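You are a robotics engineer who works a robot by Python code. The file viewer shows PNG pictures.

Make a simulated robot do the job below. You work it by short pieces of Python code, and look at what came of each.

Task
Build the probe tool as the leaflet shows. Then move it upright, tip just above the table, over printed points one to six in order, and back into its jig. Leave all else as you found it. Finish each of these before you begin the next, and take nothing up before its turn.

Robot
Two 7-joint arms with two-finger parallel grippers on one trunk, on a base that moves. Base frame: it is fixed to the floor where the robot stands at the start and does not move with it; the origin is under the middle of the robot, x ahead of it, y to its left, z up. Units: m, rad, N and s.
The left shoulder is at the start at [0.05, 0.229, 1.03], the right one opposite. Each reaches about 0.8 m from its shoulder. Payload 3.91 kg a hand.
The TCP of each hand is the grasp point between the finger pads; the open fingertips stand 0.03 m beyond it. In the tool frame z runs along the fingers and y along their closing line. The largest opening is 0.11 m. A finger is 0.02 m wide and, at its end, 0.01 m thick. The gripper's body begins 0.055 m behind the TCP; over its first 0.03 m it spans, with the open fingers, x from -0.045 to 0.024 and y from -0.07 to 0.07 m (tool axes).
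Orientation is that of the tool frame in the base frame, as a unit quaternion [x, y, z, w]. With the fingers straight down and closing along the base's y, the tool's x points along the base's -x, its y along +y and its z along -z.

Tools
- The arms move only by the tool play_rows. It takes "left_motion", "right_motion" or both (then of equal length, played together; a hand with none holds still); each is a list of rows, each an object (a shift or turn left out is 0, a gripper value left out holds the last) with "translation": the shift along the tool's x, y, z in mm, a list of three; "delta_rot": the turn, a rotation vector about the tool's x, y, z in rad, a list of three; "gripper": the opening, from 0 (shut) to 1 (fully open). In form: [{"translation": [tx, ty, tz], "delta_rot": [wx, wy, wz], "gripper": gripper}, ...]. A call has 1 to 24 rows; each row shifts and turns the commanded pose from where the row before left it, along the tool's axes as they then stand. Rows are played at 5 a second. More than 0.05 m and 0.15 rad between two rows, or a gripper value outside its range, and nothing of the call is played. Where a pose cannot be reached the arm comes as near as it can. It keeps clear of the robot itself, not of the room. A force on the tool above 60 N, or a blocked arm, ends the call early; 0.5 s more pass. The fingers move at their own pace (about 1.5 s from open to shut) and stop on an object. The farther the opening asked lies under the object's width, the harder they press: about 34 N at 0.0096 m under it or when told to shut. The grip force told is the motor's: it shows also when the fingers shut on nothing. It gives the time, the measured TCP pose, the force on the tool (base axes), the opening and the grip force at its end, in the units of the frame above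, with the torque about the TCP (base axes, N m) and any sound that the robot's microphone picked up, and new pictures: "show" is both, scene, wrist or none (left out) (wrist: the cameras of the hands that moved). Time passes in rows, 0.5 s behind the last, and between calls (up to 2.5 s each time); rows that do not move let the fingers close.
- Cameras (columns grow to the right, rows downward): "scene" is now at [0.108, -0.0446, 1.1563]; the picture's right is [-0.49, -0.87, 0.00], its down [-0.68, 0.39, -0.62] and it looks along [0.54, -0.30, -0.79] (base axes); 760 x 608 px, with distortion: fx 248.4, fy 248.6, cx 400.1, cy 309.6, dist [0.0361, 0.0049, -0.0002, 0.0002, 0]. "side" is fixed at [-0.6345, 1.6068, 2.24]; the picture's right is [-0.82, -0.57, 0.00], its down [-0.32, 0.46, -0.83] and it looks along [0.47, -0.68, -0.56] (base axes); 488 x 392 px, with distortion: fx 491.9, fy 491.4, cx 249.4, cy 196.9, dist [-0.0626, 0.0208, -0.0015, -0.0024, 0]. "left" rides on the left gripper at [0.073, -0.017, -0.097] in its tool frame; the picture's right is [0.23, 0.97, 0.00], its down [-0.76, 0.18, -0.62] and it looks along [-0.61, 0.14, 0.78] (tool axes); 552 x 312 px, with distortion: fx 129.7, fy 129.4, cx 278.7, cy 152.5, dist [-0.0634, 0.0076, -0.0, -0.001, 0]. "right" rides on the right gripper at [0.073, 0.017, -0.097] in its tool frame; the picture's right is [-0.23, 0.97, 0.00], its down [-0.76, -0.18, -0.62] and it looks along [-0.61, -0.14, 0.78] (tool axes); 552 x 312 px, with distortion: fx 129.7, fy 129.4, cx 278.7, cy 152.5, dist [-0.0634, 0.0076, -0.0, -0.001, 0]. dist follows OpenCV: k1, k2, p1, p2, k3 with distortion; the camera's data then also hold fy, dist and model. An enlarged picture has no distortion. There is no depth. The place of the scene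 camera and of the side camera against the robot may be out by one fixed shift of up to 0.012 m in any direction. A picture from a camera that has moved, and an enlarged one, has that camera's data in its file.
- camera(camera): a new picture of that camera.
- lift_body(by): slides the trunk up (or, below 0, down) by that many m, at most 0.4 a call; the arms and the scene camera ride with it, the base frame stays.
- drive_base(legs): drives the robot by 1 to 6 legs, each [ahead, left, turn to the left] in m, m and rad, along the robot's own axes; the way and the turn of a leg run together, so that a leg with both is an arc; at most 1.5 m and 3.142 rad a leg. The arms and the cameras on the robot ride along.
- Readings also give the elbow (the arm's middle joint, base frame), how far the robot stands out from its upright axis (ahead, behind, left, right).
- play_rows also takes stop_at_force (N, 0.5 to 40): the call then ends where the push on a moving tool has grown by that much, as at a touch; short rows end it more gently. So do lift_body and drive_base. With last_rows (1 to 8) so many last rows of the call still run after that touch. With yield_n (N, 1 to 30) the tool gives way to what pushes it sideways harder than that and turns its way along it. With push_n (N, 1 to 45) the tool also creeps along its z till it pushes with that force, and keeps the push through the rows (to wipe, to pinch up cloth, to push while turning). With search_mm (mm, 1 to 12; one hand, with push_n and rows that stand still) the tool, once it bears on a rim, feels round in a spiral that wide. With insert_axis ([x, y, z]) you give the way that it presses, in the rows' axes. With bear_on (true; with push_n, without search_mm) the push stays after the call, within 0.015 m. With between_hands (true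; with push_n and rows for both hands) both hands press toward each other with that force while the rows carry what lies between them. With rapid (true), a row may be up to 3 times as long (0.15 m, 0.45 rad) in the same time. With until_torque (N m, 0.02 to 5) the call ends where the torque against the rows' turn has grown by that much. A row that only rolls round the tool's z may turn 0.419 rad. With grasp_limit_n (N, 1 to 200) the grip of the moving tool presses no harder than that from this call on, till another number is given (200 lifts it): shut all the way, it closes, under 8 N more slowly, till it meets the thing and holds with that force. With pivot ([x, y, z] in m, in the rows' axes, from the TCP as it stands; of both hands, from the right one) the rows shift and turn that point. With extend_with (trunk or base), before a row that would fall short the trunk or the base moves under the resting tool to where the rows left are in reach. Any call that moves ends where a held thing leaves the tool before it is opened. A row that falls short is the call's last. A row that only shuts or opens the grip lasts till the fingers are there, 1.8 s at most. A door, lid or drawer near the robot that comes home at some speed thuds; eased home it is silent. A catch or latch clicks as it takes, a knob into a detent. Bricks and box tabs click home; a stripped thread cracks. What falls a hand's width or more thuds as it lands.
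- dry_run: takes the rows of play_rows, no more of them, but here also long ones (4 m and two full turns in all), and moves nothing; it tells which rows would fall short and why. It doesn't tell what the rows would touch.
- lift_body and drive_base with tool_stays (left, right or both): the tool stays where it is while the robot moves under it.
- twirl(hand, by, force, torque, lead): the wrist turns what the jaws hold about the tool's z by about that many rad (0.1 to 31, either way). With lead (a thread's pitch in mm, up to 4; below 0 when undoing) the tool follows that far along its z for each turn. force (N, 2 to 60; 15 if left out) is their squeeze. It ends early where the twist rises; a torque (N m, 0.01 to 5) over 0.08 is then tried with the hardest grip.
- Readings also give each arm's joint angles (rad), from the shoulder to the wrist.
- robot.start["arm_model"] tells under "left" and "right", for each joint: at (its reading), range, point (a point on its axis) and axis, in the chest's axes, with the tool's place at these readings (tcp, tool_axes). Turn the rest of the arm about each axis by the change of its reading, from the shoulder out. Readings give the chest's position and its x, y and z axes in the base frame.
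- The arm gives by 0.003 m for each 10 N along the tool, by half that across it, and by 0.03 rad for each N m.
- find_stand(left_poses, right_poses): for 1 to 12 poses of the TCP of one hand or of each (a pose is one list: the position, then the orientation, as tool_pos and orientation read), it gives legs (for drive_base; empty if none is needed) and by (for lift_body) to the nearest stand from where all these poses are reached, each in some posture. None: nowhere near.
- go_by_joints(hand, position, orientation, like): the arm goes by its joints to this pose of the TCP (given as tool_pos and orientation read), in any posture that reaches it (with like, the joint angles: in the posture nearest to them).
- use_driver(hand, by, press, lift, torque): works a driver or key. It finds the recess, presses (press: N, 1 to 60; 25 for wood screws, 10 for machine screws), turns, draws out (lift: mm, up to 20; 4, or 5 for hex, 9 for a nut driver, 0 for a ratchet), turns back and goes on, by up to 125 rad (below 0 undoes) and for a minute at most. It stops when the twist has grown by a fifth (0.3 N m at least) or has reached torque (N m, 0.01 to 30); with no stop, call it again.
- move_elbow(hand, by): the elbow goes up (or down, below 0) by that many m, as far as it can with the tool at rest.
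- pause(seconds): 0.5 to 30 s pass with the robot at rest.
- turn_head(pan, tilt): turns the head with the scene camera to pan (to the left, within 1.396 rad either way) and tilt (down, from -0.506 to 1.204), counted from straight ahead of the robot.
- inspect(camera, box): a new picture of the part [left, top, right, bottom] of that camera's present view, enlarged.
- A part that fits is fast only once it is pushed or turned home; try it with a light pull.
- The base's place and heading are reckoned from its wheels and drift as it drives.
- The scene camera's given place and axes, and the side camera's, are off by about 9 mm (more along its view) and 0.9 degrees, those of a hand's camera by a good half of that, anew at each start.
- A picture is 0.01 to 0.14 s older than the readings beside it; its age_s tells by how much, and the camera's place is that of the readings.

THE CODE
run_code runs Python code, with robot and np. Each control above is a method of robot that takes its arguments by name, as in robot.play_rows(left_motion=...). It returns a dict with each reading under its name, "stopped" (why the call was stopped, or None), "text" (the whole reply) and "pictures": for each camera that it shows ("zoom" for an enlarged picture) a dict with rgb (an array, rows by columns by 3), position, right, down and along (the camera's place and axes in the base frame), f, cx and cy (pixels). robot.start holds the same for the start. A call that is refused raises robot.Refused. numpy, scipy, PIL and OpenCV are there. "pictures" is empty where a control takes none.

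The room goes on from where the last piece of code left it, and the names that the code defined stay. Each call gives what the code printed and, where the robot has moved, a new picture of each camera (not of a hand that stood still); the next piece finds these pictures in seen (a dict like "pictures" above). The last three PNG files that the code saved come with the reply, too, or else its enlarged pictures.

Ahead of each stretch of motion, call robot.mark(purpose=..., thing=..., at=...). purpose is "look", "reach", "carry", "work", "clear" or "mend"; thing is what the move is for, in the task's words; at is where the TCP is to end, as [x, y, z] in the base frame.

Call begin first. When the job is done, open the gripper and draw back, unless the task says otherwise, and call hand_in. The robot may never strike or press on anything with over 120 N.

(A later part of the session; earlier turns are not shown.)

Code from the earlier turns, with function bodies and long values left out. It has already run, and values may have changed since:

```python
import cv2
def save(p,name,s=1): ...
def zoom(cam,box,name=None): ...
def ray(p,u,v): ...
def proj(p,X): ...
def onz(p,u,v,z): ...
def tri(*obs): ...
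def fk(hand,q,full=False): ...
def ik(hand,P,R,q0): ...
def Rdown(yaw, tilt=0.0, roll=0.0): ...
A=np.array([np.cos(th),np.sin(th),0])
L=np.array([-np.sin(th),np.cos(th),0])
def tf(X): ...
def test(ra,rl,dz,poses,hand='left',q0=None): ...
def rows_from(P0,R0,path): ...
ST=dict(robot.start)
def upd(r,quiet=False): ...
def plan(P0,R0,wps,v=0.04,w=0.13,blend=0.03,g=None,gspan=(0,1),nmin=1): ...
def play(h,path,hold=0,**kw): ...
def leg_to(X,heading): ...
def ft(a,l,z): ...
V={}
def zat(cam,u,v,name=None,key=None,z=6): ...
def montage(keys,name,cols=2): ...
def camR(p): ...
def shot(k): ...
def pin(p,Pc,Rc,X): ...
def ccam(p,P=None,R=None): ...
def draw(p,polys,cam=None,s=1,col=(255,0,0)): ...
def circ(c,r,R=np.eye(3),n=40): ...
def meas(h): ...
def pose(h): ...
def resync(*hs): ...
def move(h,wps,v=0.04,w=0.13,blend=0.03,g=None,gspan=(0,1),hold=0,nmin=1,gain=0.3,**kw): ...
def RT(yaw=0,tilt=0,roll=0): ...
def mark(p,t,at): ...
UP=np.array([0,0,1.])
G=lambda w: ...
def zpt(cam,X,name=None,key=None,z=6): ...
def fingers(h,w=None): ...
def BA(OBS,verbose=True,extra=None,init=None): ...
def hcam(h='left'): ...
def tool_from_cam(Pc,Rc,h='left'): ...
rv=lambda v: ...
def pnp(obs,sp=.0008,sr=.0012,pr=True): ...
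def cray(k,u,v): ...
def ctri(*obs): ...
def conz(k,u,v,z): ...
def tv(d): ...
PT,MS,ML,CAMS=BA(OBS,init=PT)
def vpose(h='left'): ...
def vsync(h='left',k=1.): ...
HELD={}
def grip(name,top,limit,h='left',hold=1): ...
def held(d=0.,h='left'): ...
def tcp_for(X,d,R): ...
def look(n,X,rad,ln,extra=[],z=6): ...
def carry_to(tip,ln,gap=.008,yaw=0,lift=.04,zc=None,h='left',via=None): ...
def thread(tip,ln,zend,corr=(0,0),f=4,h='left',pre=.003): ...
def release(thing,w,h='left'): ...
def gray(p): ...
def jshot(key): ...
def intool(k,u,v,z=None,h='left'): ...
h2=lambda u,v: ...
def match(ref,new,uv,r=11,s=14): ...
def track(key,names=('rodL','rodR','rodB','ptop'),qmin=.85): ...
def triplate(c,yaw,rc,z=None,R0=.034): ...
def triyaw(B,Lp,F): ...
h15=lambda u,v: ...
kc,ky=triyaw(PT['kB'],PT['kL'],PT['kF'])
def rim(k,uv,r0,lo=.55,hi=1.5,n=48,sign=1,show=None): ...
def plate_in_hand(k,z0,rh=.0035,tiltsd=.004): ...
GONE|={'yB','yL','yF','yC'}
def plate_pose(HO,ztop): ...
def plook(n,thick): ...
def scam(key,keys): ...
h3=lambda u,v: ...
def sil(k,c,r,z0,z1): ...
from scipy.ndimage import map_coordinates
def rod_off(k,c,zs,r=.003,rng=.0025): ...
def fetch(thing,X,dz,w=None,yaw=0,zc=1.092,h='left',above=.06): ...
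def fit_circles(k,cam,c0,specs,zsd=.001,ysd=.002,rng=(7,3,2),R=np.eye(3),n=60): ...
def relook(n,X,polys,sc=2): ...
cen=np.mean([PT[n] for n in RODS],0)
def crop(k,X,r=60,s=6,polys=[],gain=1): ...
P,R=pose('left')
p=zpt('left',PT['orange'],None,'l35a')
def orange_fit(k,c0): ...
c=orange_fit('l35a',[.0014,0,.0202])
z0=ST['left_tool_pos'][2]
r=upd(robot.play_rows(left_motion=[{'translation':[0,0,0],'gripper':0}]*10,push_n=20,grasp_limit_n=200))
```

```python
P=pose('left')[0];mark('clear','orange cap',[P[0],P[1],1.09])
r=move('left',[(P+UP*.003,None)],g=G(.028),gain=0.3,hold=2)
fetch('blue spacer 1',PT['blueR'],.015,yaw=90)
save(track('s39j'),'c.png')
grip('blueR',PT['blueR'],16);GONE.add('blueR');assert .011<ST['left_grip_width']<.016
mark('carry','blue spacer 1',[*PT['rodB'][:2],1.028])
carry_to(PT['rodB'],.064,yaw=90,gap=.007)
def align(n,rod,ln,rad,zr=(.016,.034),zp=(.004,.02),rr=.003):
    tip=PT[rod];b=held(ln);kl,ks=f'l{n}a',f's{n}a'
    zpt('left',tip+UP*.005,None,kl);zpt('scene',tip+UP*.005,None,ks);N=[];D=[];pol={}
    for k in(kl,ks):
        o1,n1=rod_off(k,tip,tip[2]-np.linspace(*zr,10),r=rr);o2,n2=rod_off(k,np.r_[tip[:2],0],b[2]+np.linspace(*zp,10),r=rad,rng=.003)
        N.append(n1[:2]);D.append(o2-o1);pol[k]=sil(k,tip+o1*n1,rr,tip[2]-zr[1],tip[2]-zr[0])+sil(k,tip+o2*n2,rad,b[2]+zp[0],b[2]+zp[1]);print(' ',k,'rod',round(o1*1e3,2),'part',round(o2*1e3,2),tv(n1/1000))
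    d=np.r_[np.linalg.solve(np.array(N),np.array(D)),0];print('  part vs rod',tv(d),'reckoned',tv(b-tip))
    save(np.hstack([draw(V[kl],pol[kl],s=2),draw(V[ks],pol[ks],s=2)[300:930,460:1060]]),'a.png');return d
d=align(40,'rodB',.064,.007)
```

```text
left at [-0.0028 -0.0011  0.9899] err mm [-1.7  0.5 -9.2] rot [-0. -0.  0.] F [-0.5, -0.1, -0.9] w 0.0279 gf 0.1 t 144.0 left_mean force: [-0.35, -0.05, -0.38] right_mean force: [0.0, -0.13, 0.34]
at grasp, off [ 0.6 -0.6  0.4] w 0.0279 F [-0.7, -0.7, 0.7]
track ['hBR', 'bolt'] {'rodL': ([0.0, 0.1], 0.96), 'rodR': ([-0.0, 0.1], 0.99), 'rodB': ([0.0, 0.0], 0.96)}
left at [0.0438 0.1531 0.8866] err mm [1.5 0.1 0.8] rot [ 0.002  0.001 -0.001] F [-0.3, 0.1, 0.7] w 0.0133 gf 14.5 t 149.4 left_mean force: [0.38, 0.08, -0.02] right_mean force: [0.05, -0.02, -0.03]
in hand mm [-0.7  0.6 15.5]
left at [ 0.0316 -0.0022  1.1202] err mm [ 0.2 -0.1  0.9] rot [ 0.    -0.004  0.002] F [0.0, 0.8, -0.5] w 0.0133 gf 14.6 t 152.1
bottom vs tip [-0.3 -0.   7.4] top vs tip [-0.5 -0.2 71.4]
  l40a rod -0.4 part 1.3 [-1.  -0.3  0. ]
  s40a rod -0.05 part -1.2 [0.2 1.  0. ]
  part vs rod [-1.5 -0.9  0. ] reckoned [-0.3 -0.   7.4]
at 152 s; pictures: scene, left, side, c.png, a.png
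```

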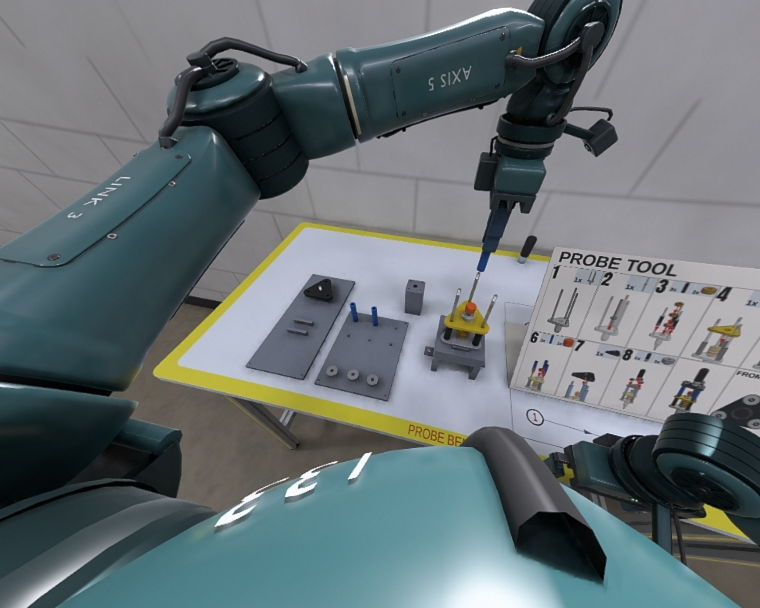

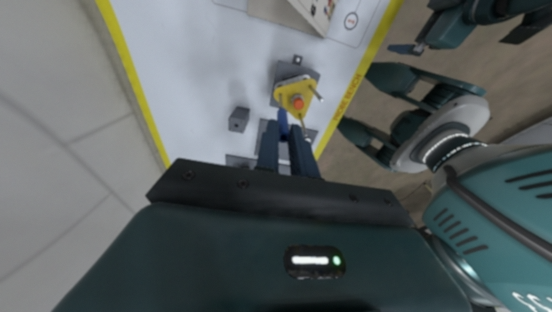

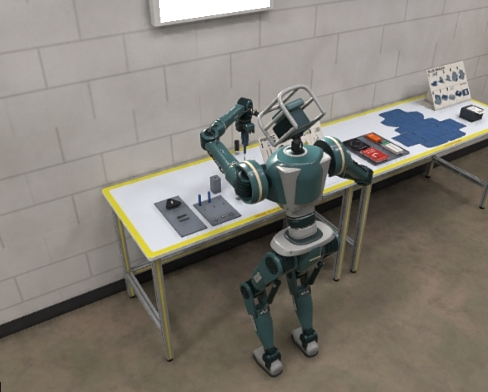

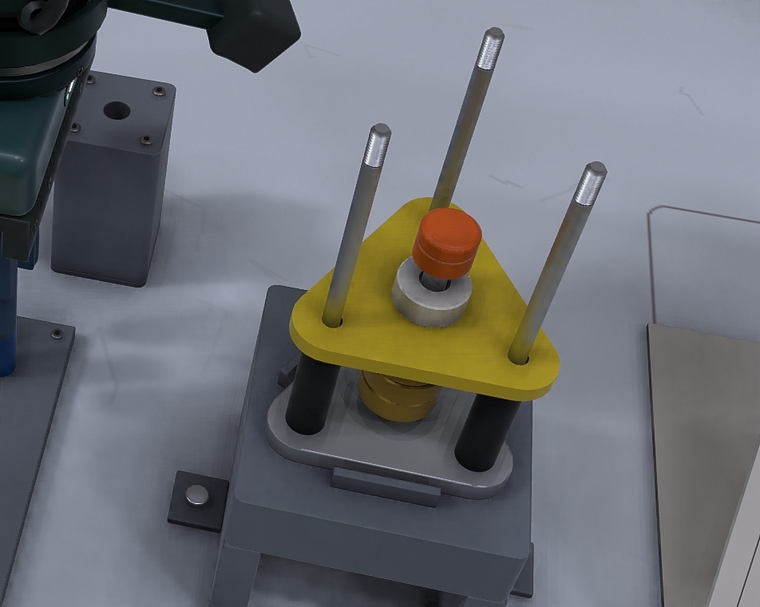

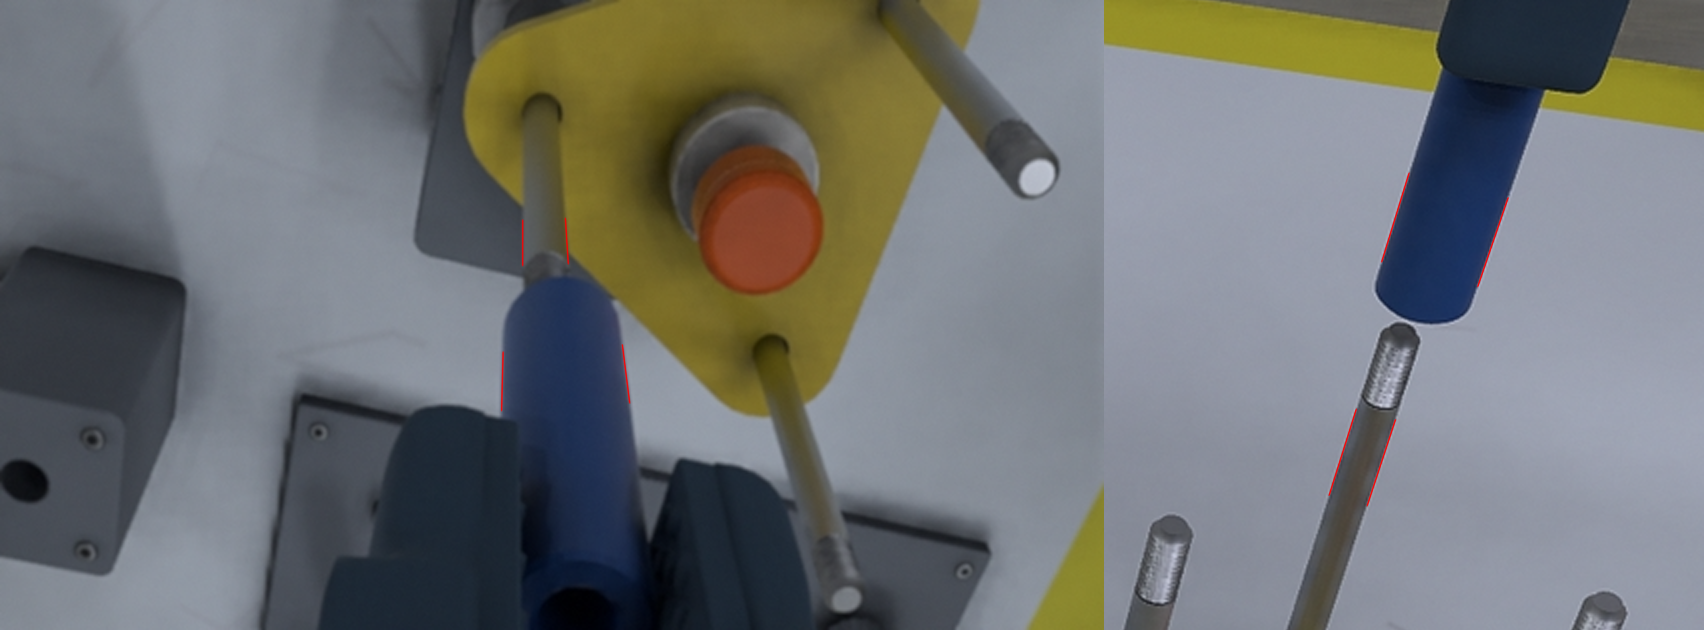

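```python
def rod_off(k,c,zs,r=.003,rng=.0025,pr=False):
    p=V[k];Pc,Rc=CAMS.get(k) or ccam(p);d=(c-Pc)*[1,1,0];n=np.array([-d[1],d[0],0])/np.linalg.norm(d)
    im=cv2.GaussianBlur(p['rgb'].astype(np.float32),(0,0),.8);st=.00005;ts=np.arange(-r-rng-.0007,r+rng+.0007,st);G_=0
    for z in zs:
        uv=pin(p,Pc,Rc,np.r_[c[:2],z]+ts[:,None]*n)
        q=np.array([map_coordinates(im[...,j],[uv[:,1],uv[:,0]],order=3,mode='nearest',prefilter=False) for j in range(3)])
        G_=G_+np.linalg.norm(np.gradient(q,axis=1),axis=0)
    best=(-1,0,0)
    for w in range(int((2*r-.001)/st),int((2*r+.0005)/st)):
        s=np.sqrt(G_[:-w]*G_[w:]);i=np.argmax(s)
        if s[i]>best[0]: best=(s[i],ts[i]+w*st/2,w*st)
    if pr: print('   width',round(best[2]*1000,2))
    return best[1],n
d=align(41,'rodB',.064,.007)
b=held(.064)
for k in('l41a','s41a'):
    print(k,[round(rod_off(k,np.r_[PT['rodB'][:2],0],b[2]+np.linspace(z,z+.008,6),r=.007,pr=True)[0]*1000,2) for z in(.002,.012,.022)],[round(rod_off(k,PT['rodB'],np.linspace(z,z+.01,6),pr=True)[0]*1000,2) for z in(1.008,.995)])
```

```text
l41a rod -0.38 part 1.3 [-1.  -0.3  0. ]
  s41a rod -0.05 part -1.2 [0.2 1.  0. ]
  part vs rod [-1.5 -0.9  0. ] reckoned [-0.3 -0.   7.4]
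   width 14.05
   width 14.05
   width 14.45
   width 6.15
   width 6.0
l41a [np.float64(1.27), np.float64(1.32), np.float64(0.92)] [np.float64(-0.33), np.float64(-0.4)]
   width 13.9
   width 13.85
   width 13.9
   width 5.9
   width 5.85
s41a [np.float64(-1.2), np.float64(-1.23), np.float64(-1.25)] [np.float64(-0.05), np.float64(-0.03)]
at 152 s; pictures: a.png
```

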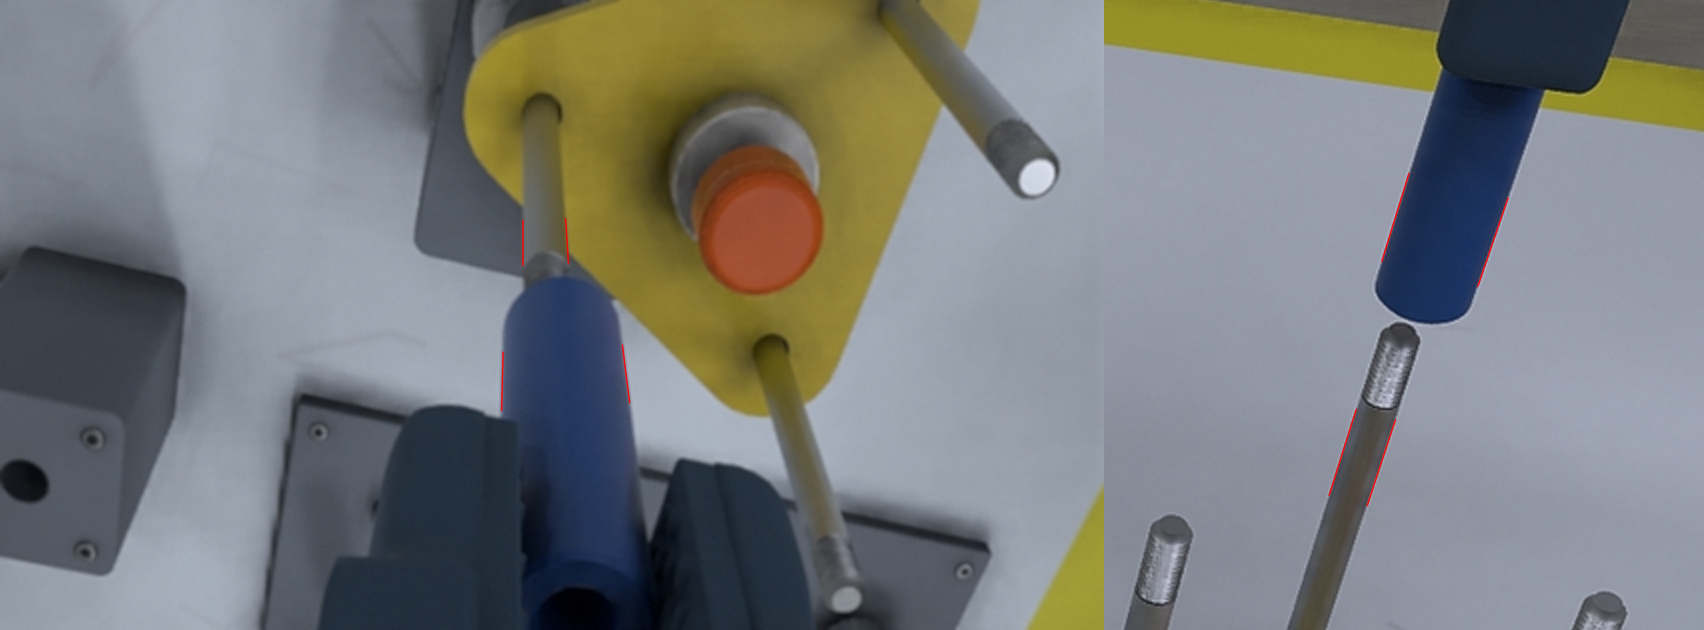

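```python
def thread2(d,gap,zend,f=6,pre=.003,h='left'):
    P,R=pose(h);P1=P-d
    return move(h,[(P1-UP*max(gap-pre,0),None),(np.r_[P1[:2],zend],None)],v=.012,blend=.002,gain=0,stop_at_force=f,hold=2)
r=thread2(d,.0074,1.0292)
assert not r['stopped']
release('blue spacer 1',.028)
fetch('blue spacer 2',PT['blueM'],.015,yaw=90)
save(track('s42j',names=('rodL','rodR')),'c.png')
grip('blueM',PT['blueM'],16);GONE.add('blueM');assert .011<ST['left_grip_width']<.016
mark('carry','blue spacer 2',[*PT['rodR'][:2],1.029])
carry_to(PT['rodR'],.064,yaw=90,gap=.007,zc=1.129)
d=align(43,'rodR',.064,.007)
```

```text
left at [ 0.0326 -0.0005  1.0277] err mm [ 0.3  0.7 -1.5] rot [ 0.001 -0.001 -0.   ] F [1.6, -0.6, 0.2] w 0.0133 gf 14.9 t 156.3 left_mean force: [-0.07, -0.45, 0.12] right_mean force: [-0.27, 0.27, 0.32]
left at [ 0.0326 -0.0005  1.0277] err mm [ 0.3  0.7 -1.5] rot [ 0.001 -0.001 -0.   ] F [0.3, -0.1, 0.2] w 0.0281 gf 0.1 t 156.9 left_mean force: [-0.39, 0.21, -0.22] right_mean force: [0.17, -0.06, 0.0]
at grasp, off [-0.2  0.4  0.1] w 0.0281 F [-0.4, 0.7, 0.6]
track ['hBL', 'hBR', 'hFR', 'bolt'] {'rodL': ([-0.1, -0.4], 0.96), 'rodR': ([0.6, -0.4], 0.96)}
left at [0.0413 0.2092 0.8853] err mm [ 0.   0.5 -0.3] rot [0.002 0.005 0.002] F [-0.2, 0.7, 0.0] w 0.0133 gf 14.5 t 161.4 left_mean force: [0.12, 0.03, 0.01] right_mean force: [0.08, -0.25, 0.17]
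in hand mm [ 0.  -0.1 14.1]
left at [-0.0194 -0.0308  1.1189] err mm [-0.3 -0.6  1. ] rot [ 0.001 -0.002 -0.005] F [0.1, -0.6, -0.5] w 0.0133 gf 14.6 t 164.3
bottom vs tip [-0.6 -0.1  6.8] top vs tip [-0.7 -0.  70.8]
  l43a rod -0.5 part 0.85 [-1.  -0.3  0. ]
  s43a rod -0.28 part -0.45 [0.3 1.  0. ]
  part vs rod [-1.5  0.2  0. ] reckoned [-0.6 -0.1  6.8]
at 164 s; pictures: scene, left, side, c.png, a.png
```

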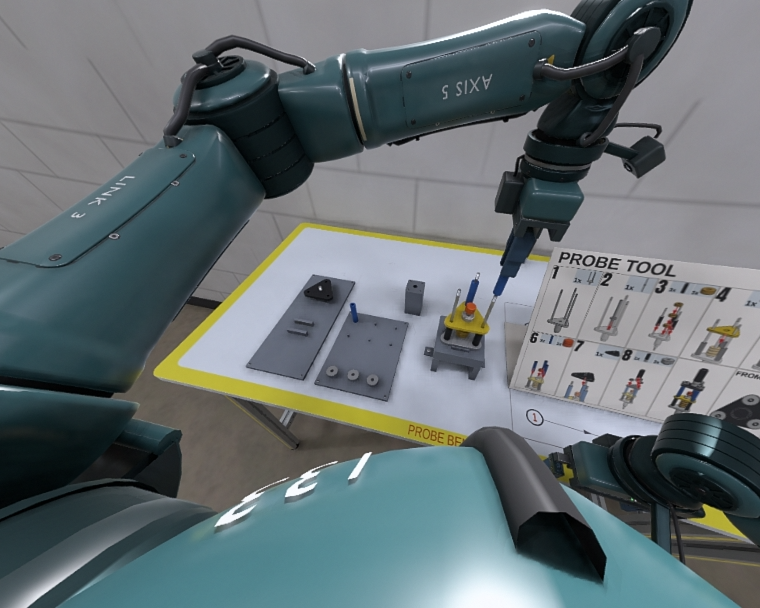

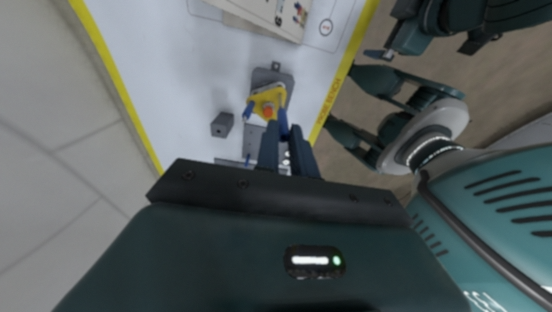

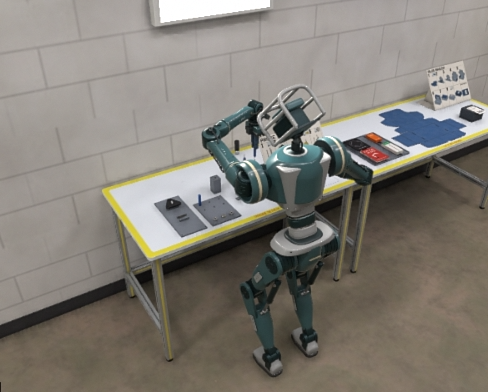

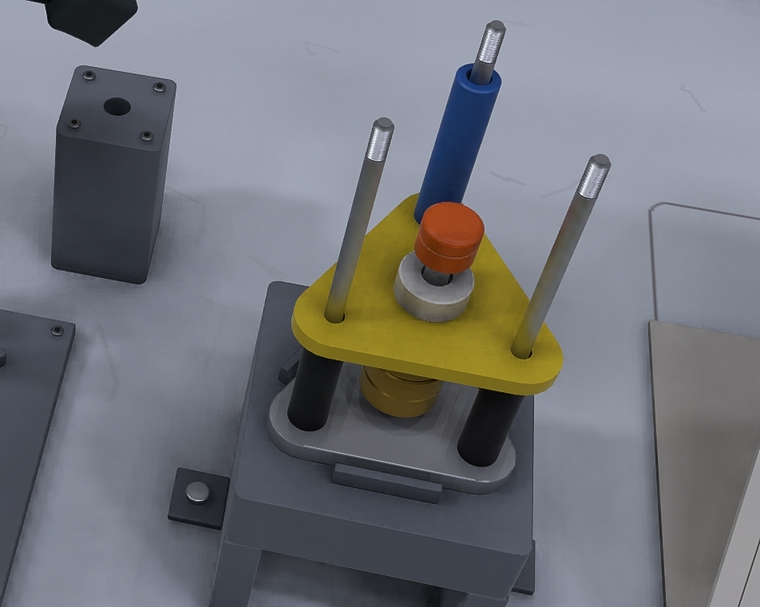

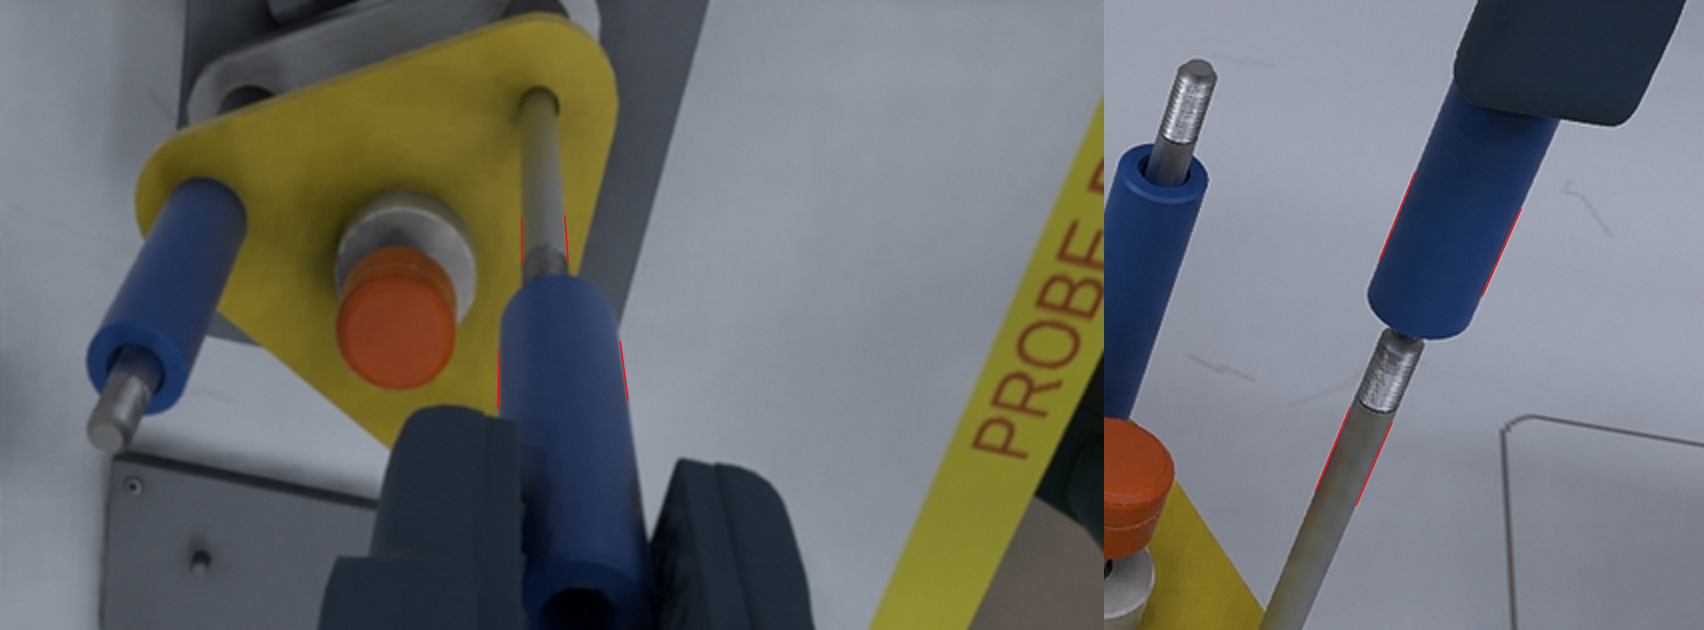

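```python
r=thread2(d,.0065,1.0285)
assert not r['stopped']
release('blue spacer 2',.028)
fetch('blue spacer 3',PT['blueL'],.015,yaw=90)
save(track('s44j',names=('rodL','rodR','rodB')),'c.png')
grip('blueL',PT['blueL'],16);GONE.add('blueL');assert .011<ST['left_grip_width']<.016
mark('carry','blue spacer 3',[*PT['rodL'][:2],1.029])
carry_to(PT['rodL'],.064,yaw=90,gap=.007)
d=align(45,'rodL',.064,.007)
```

```text
STOPPED: stopped in row 4 (left hand): the force on the tool changed by as much as was asked; the commanded pose now lies on the row's line, as far along as the tool got
left at [-0.0178 -0.0283  1.0985] err mm [ 0.6  2.2 70. ] rot [ 0.002  0.002 -0.001] F [-0.2, -0.1, 0.0] w 0.0133 gf 14.0 t 166.1
Traceback (most recent call last):
  File "code65", line 3, in <module>
    assert not r['stopped']
           ^^^^^^^^^^^^^^^^
AssertionError
at 166 s; pictures: scene, left, side
```

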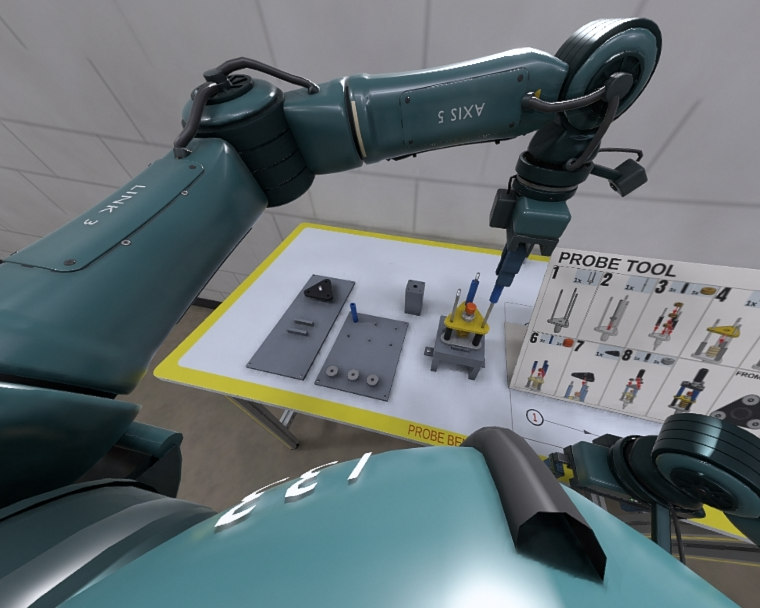

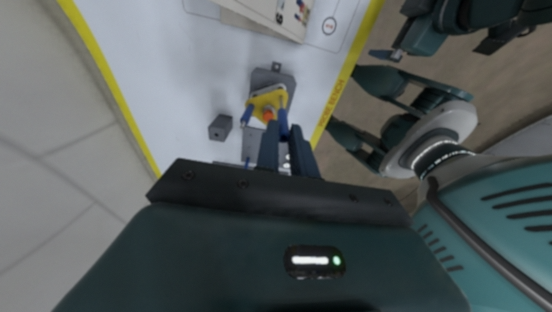

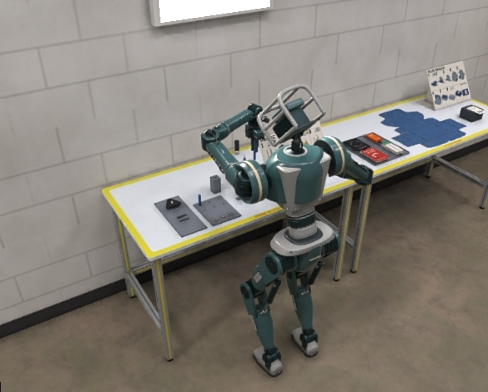

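```python
vsync(k=.7)
d=align(46,'rodR',.064,.007,zr=(.036,.052))
```

```text
l46a rod -1.6 part -1.78 [-0.9 -0.3  0. ]
  s46a rod -0.18 part 0.57 [0.3 1.  0. ]
  part vs rod [-0.1  0.8  0. ] reckoned [  1.4   1.4 -13. ]
at 166 s; pictures: a.png
```

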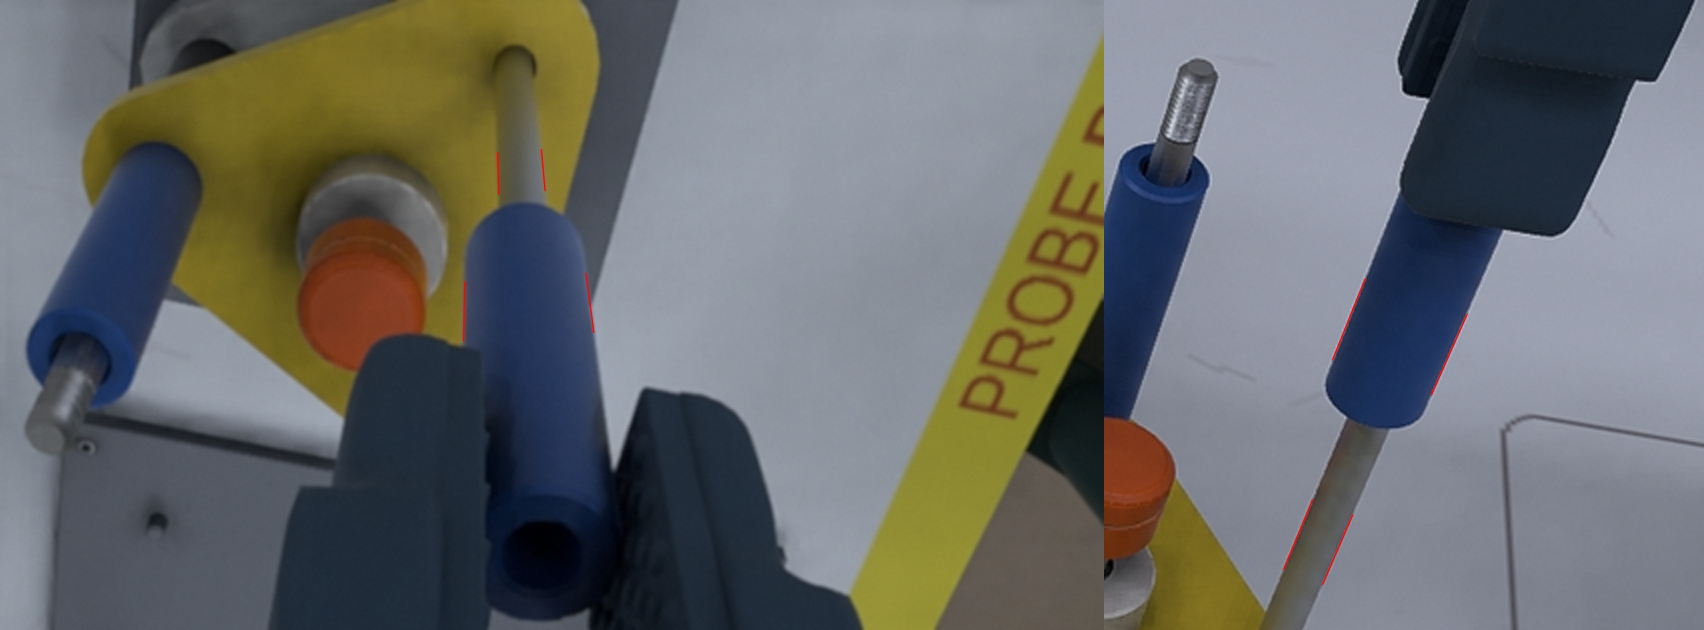

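```python
def cont(d,zend,f=6):
    P,R=pose('left');P1=P-d
    return move('left',[(P1+UP*.0002,None),(np.r_[P1[:2],zend],None)],v=.012,blend=.0003,gain=0,stop_at_force=f,hold=2)
P,R=pose('left');P1=P-d
path=[(P1+UP*.0003,R,None)]+plan(P1,R,[(np.r_[P1[:2],1.0285],None)],v=.012)
r=play('left',path,2,stop_at_force=6);resync('left');vsync(k=.6);print(tf(pose('left')[0]),ST['left_force'])
assert not r['stopped']
release('blue spacer 2',.028)
fetch('blue spacer 3',PT['blueL'],.015,yaw=90)
save(track('s44j',names=('rodL','rodR','rodB')),'c.png')
grip('blueL',PT['blueL'],16);GONE.add('blueL');assert .011<ST['left_grip_width']<.016
mark('carry','blue spacer 3',[*PT['rodL'][:2],1.029])
carry_to(PT['rodL'],.064,yaw=90,gap=.007)
d=align(45,'rodL',.064,.007)
```

```text
STOPPED: stopped in row 3 (left hand): the force on the tool changed by as much as was asked; the commanded pose now lies on the row's line, as far along as the tool got
[-0.0173 -0.0301  1.0982] [-0.9, 0.1, -0.6]
Traceback (most recent call last):
  File "code67", line 8, in <module>
    assert not r['stopped']
           ^^^^^^^^^^^^^^^^
AssertionError
at 167 s; pictures: scene, side
```

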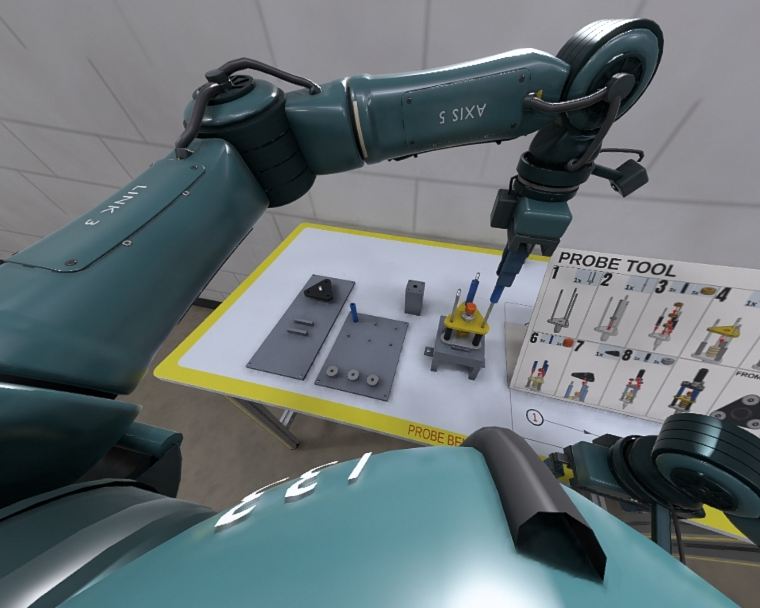

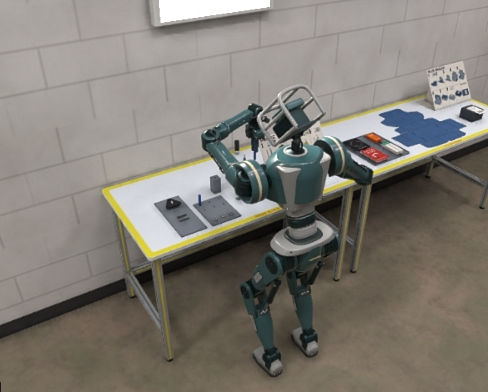

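```python
d=align(47,'rodR',.064,.007,zr=(.030,.045))
b=held(.064)
for k in('l47a','s47a'):
    print(k,[round(rod_off(k,np.r_[PT['rodR'][:2],0],b[2]+np.linspace(z,z+.008,6),r=.007)[0]*1000,2) for z in(.002,.012,.022)],[round(rod_off(k,PT['rodR'],np.linspace(z,z+.01,6))[0]*1000,2) for z in(.995,.98,.965)])
```

```text
l47a rod -1.55 part -1.7 [-0.9 -0.3  0. ]
  s47a rod -0.18 part -0.28 [0.3 1.  0. ]
  part vs rod [ 0.2 -0.2  0. ] reckoned [  1.7   0.2 -12.7]
l47a [np.float64(-1.65), np.float64(-1.7), np.float64(-1.48)] [np.float64(-1.53), np.float64(-1.55), np.float64(-1.53)]
s47a [np.float64(-0.25), np.float64(-0.28), np.float64(-0.3)] [np.float64(-0.18), np.float64(-0.15), np.float64(-0.15)]
at 167 s; pictures: a.png
```

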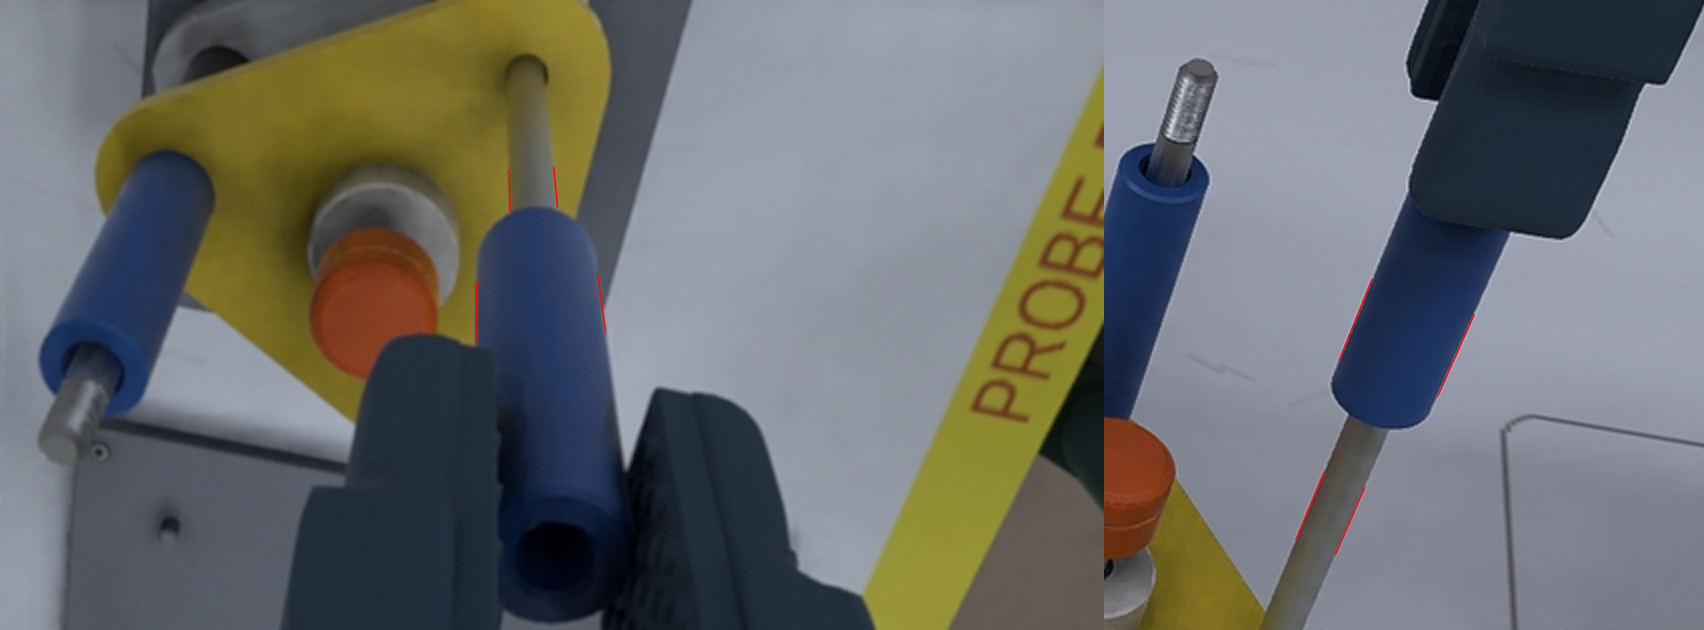

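```python
P,R=pose('left');P1=P-d*.6
path=[(P1-UP*s,R,None) for s in(0,.0008,.0018,.003,.005)]+plan(P1-UP*.005,R,[(np.r_[P1[:2],1.0285],None)],v=.012)
r=play('left',path,2,stop_at_force=6);resync('left');vsync(k=.6);print(tf(pose('left')[0]),ST['left_force'])
assert not r['stopped']
release('blue spacer 2',.028)
fetch('blue spacer 3',PT['blueL'],.015,yaw=90)
save(track('s44j',names=('rodL','rodR','rodB')),'c.png')
grip('blueL',PT['blueL'],16);GONE.add('blueL');assert .011<ST['left_grip_width']<.016
mark('carry','blue spacer 3',[*PT['rodL'][:2],1.029])
carry_to(PT['rodL'],.064,yaw=90,gap=.007)
d=align(45,'rodL',.064,.007)
```

```text
[-0.0176 -0.0309  1.0287] [0.2, 0.0, -0.7]
left at [-0.0168 -0.0304  1.0291] err mm [0.8 0.5 0.4] rot [-0.    -0.     0.001] F [0.5, -0.1, 0.2] w 0.0282 gf 0.1 t 172.1 left_mean force: [-0.16, 0.06, -0.22] right_mean force: [0.02, -0.02, -0.08]
at grasp, off [-0.1  0.6 -0.9] w 0.0282 F [-0.5, 0.2, 0.3]
track ['hBL', 'hBR', 'hFL', 'hFR', 'bolt'] {'rodL': ([0.0, -0.0], 0.98), 'rodR': ([0.1, -0.0], 0.99), 'rodB': ([0.4, 0.2], 0.94)}
left at [0.0407 0.2642 0.886 ] err mm [-0.5  0.2  1.3] rot [-0.    -0.    -0.001] F [-0.2, -0.1, -0.3] w 0.0133 gf 13.8 t 176.7 left_mean force: [0.25, -0.1, -0.15] right_mean force: [-0.01, 0.02, 0.08]
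in hand mm [ 0.5  0.4 14.6]
left at [-0.0201  0.0303  1.1183] err mm [-1.3  1.6  0.2] rot [ 0.003 -0.001  0.002] F [-0.2, -0.1, 0.3] w 0.0133 gf 13.7 t 179.6
bottom vs tip [-0.8  0.4  6.4] top vs tip [-0.8  0.2 70.4]
  l45a rod -0.68 part 1.02 [-1.  -0.3  0. ]
  s45a rod 0.05 part 0.25 [0.1 1.  0. ]
  part vs rod [-1.9  0.4  0. ] reckoned [-0.8  0.4  6.4]
at 180 s; pictures: scene, left, side, c.png, a.png
```

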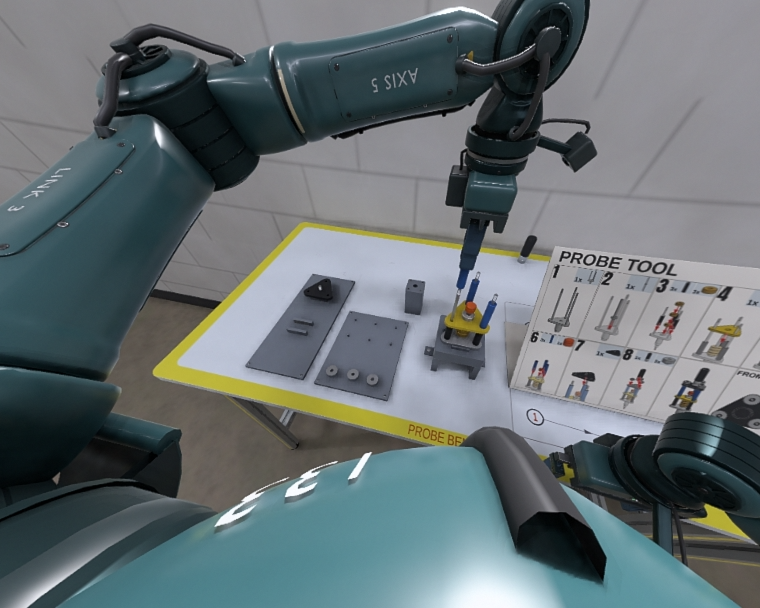

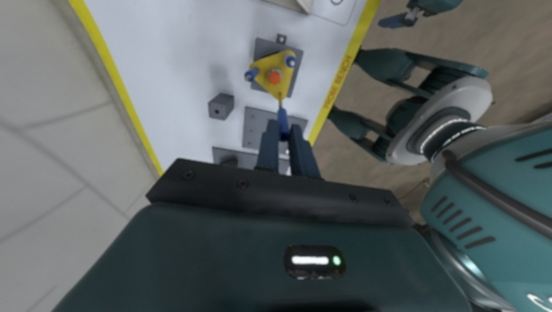

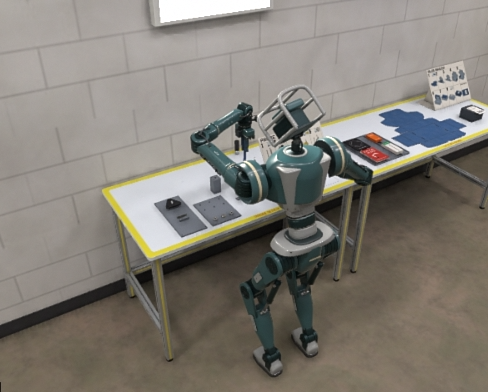

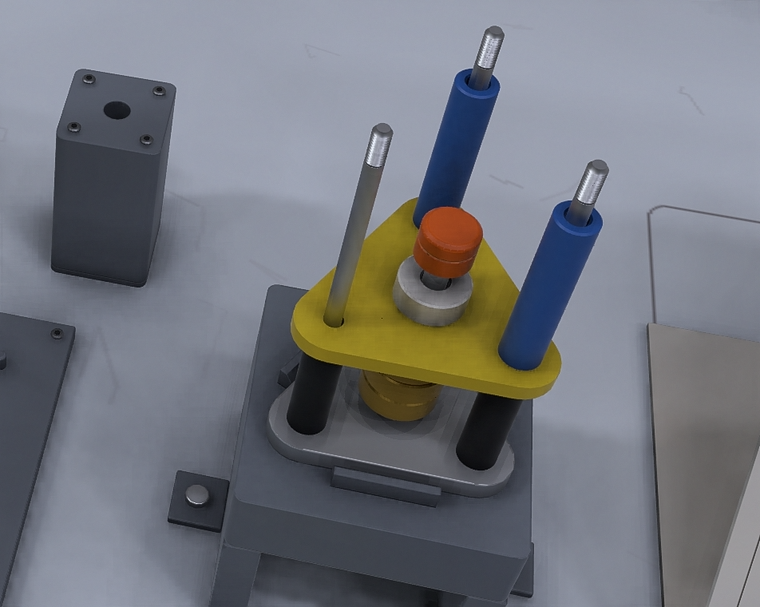

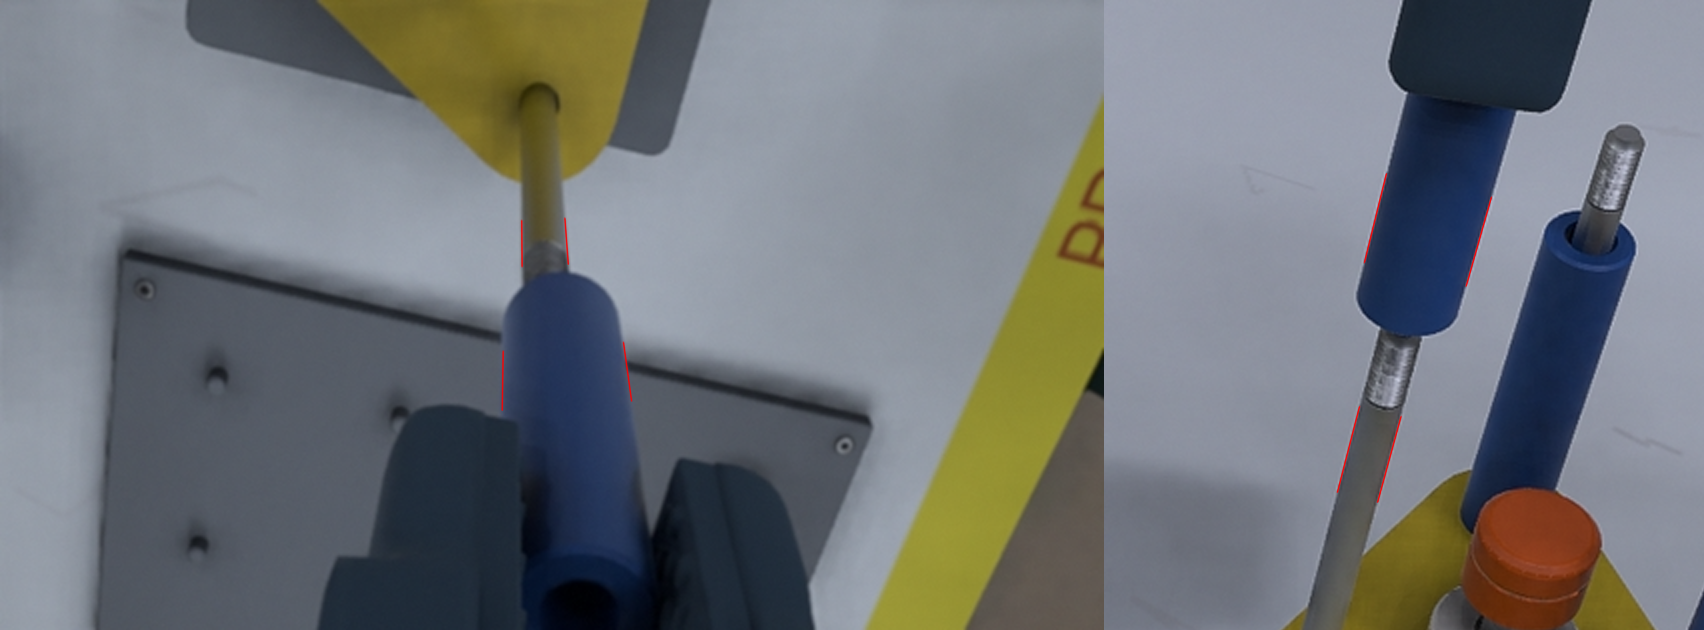

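```python
def thread3(d,gap,zend,slow=.016,f=6,R1=None):
    P,R=pose('left');P1=P-d;R1=R if R1 is None else R1;n=int(np.ceil((gap+slow)/.0028));ss=np.linspace(0,gap+slow,n+1)[1:]
    ss=[s for s in ss if P1[2]-s>zend+.001]
    path=[(P1-UP*.001,R1,None)]+[(P1-UP*s,R1,None) for s in ss]+plan(P1-UP*ss[-1],R1,[(np.r_[P1[:2],zend],None)],v=.012)
    r=play('left',path,2,stop_at_force=f);resync('left');vsync(k=.6);print('thread',tf(pose('left')[0]),ST['left_force']);return r
r=thread3(d+L*.0003,.006,1.0288)
assert not r['stopped']
release('blue spacer 3',.028)
fetch('black top plate',kc+A*.0085,.022,w=.096,yaw=90)
save(track('s48j',names=('rodL','rodR','rodB')),'c.png')
p=zpt('left',kc,None,'l48a',z=3.5);save(draw(p,[triplate(kc,ky,.013)]+fingers('left'),s=2),'a.png')
```

```text
STOPPED: stopped in row 11 (left hand): the force on the tool changed by as much as was asked; the commanded pose now lies on the row's line, as far along as the tool got
thread [-0.0187  0.0281  1.0988] [-0.2, -0.4, -0.1]
Traceback (most recent call last):
  File "code70", line 8, in <module>
    assert not r['stopped']
           ^^^^^^^^^^^^^^^^
AssertionError
at 182 s; pictures: scene, left, side
```

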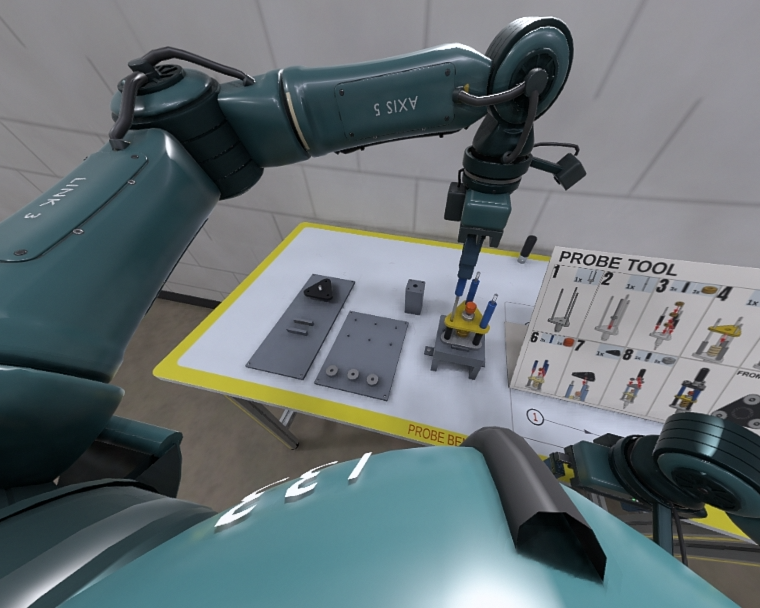

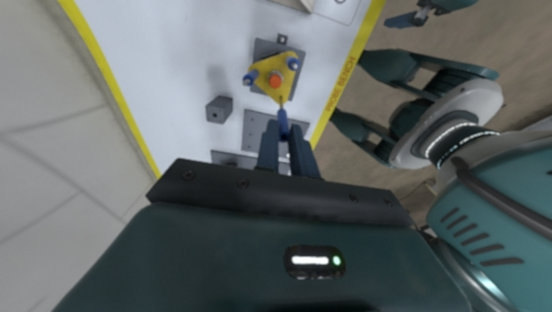

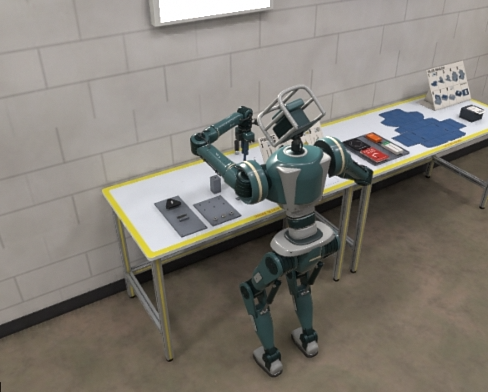

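```python
d=align(49,'rodL',.064,.007,zr=(.033,.05))
```

```text
l49a rod 0.1 part 0.42 [-1.  -0.3  0. ]
  s49a rod 0.05 part -0.2 [0.1 1.  0. ]
  part vs rod [-0.3 -0.2  0. ] reckoned [  0.1  -0.5 -12.3]
at 182 s; pictures: a.png
```

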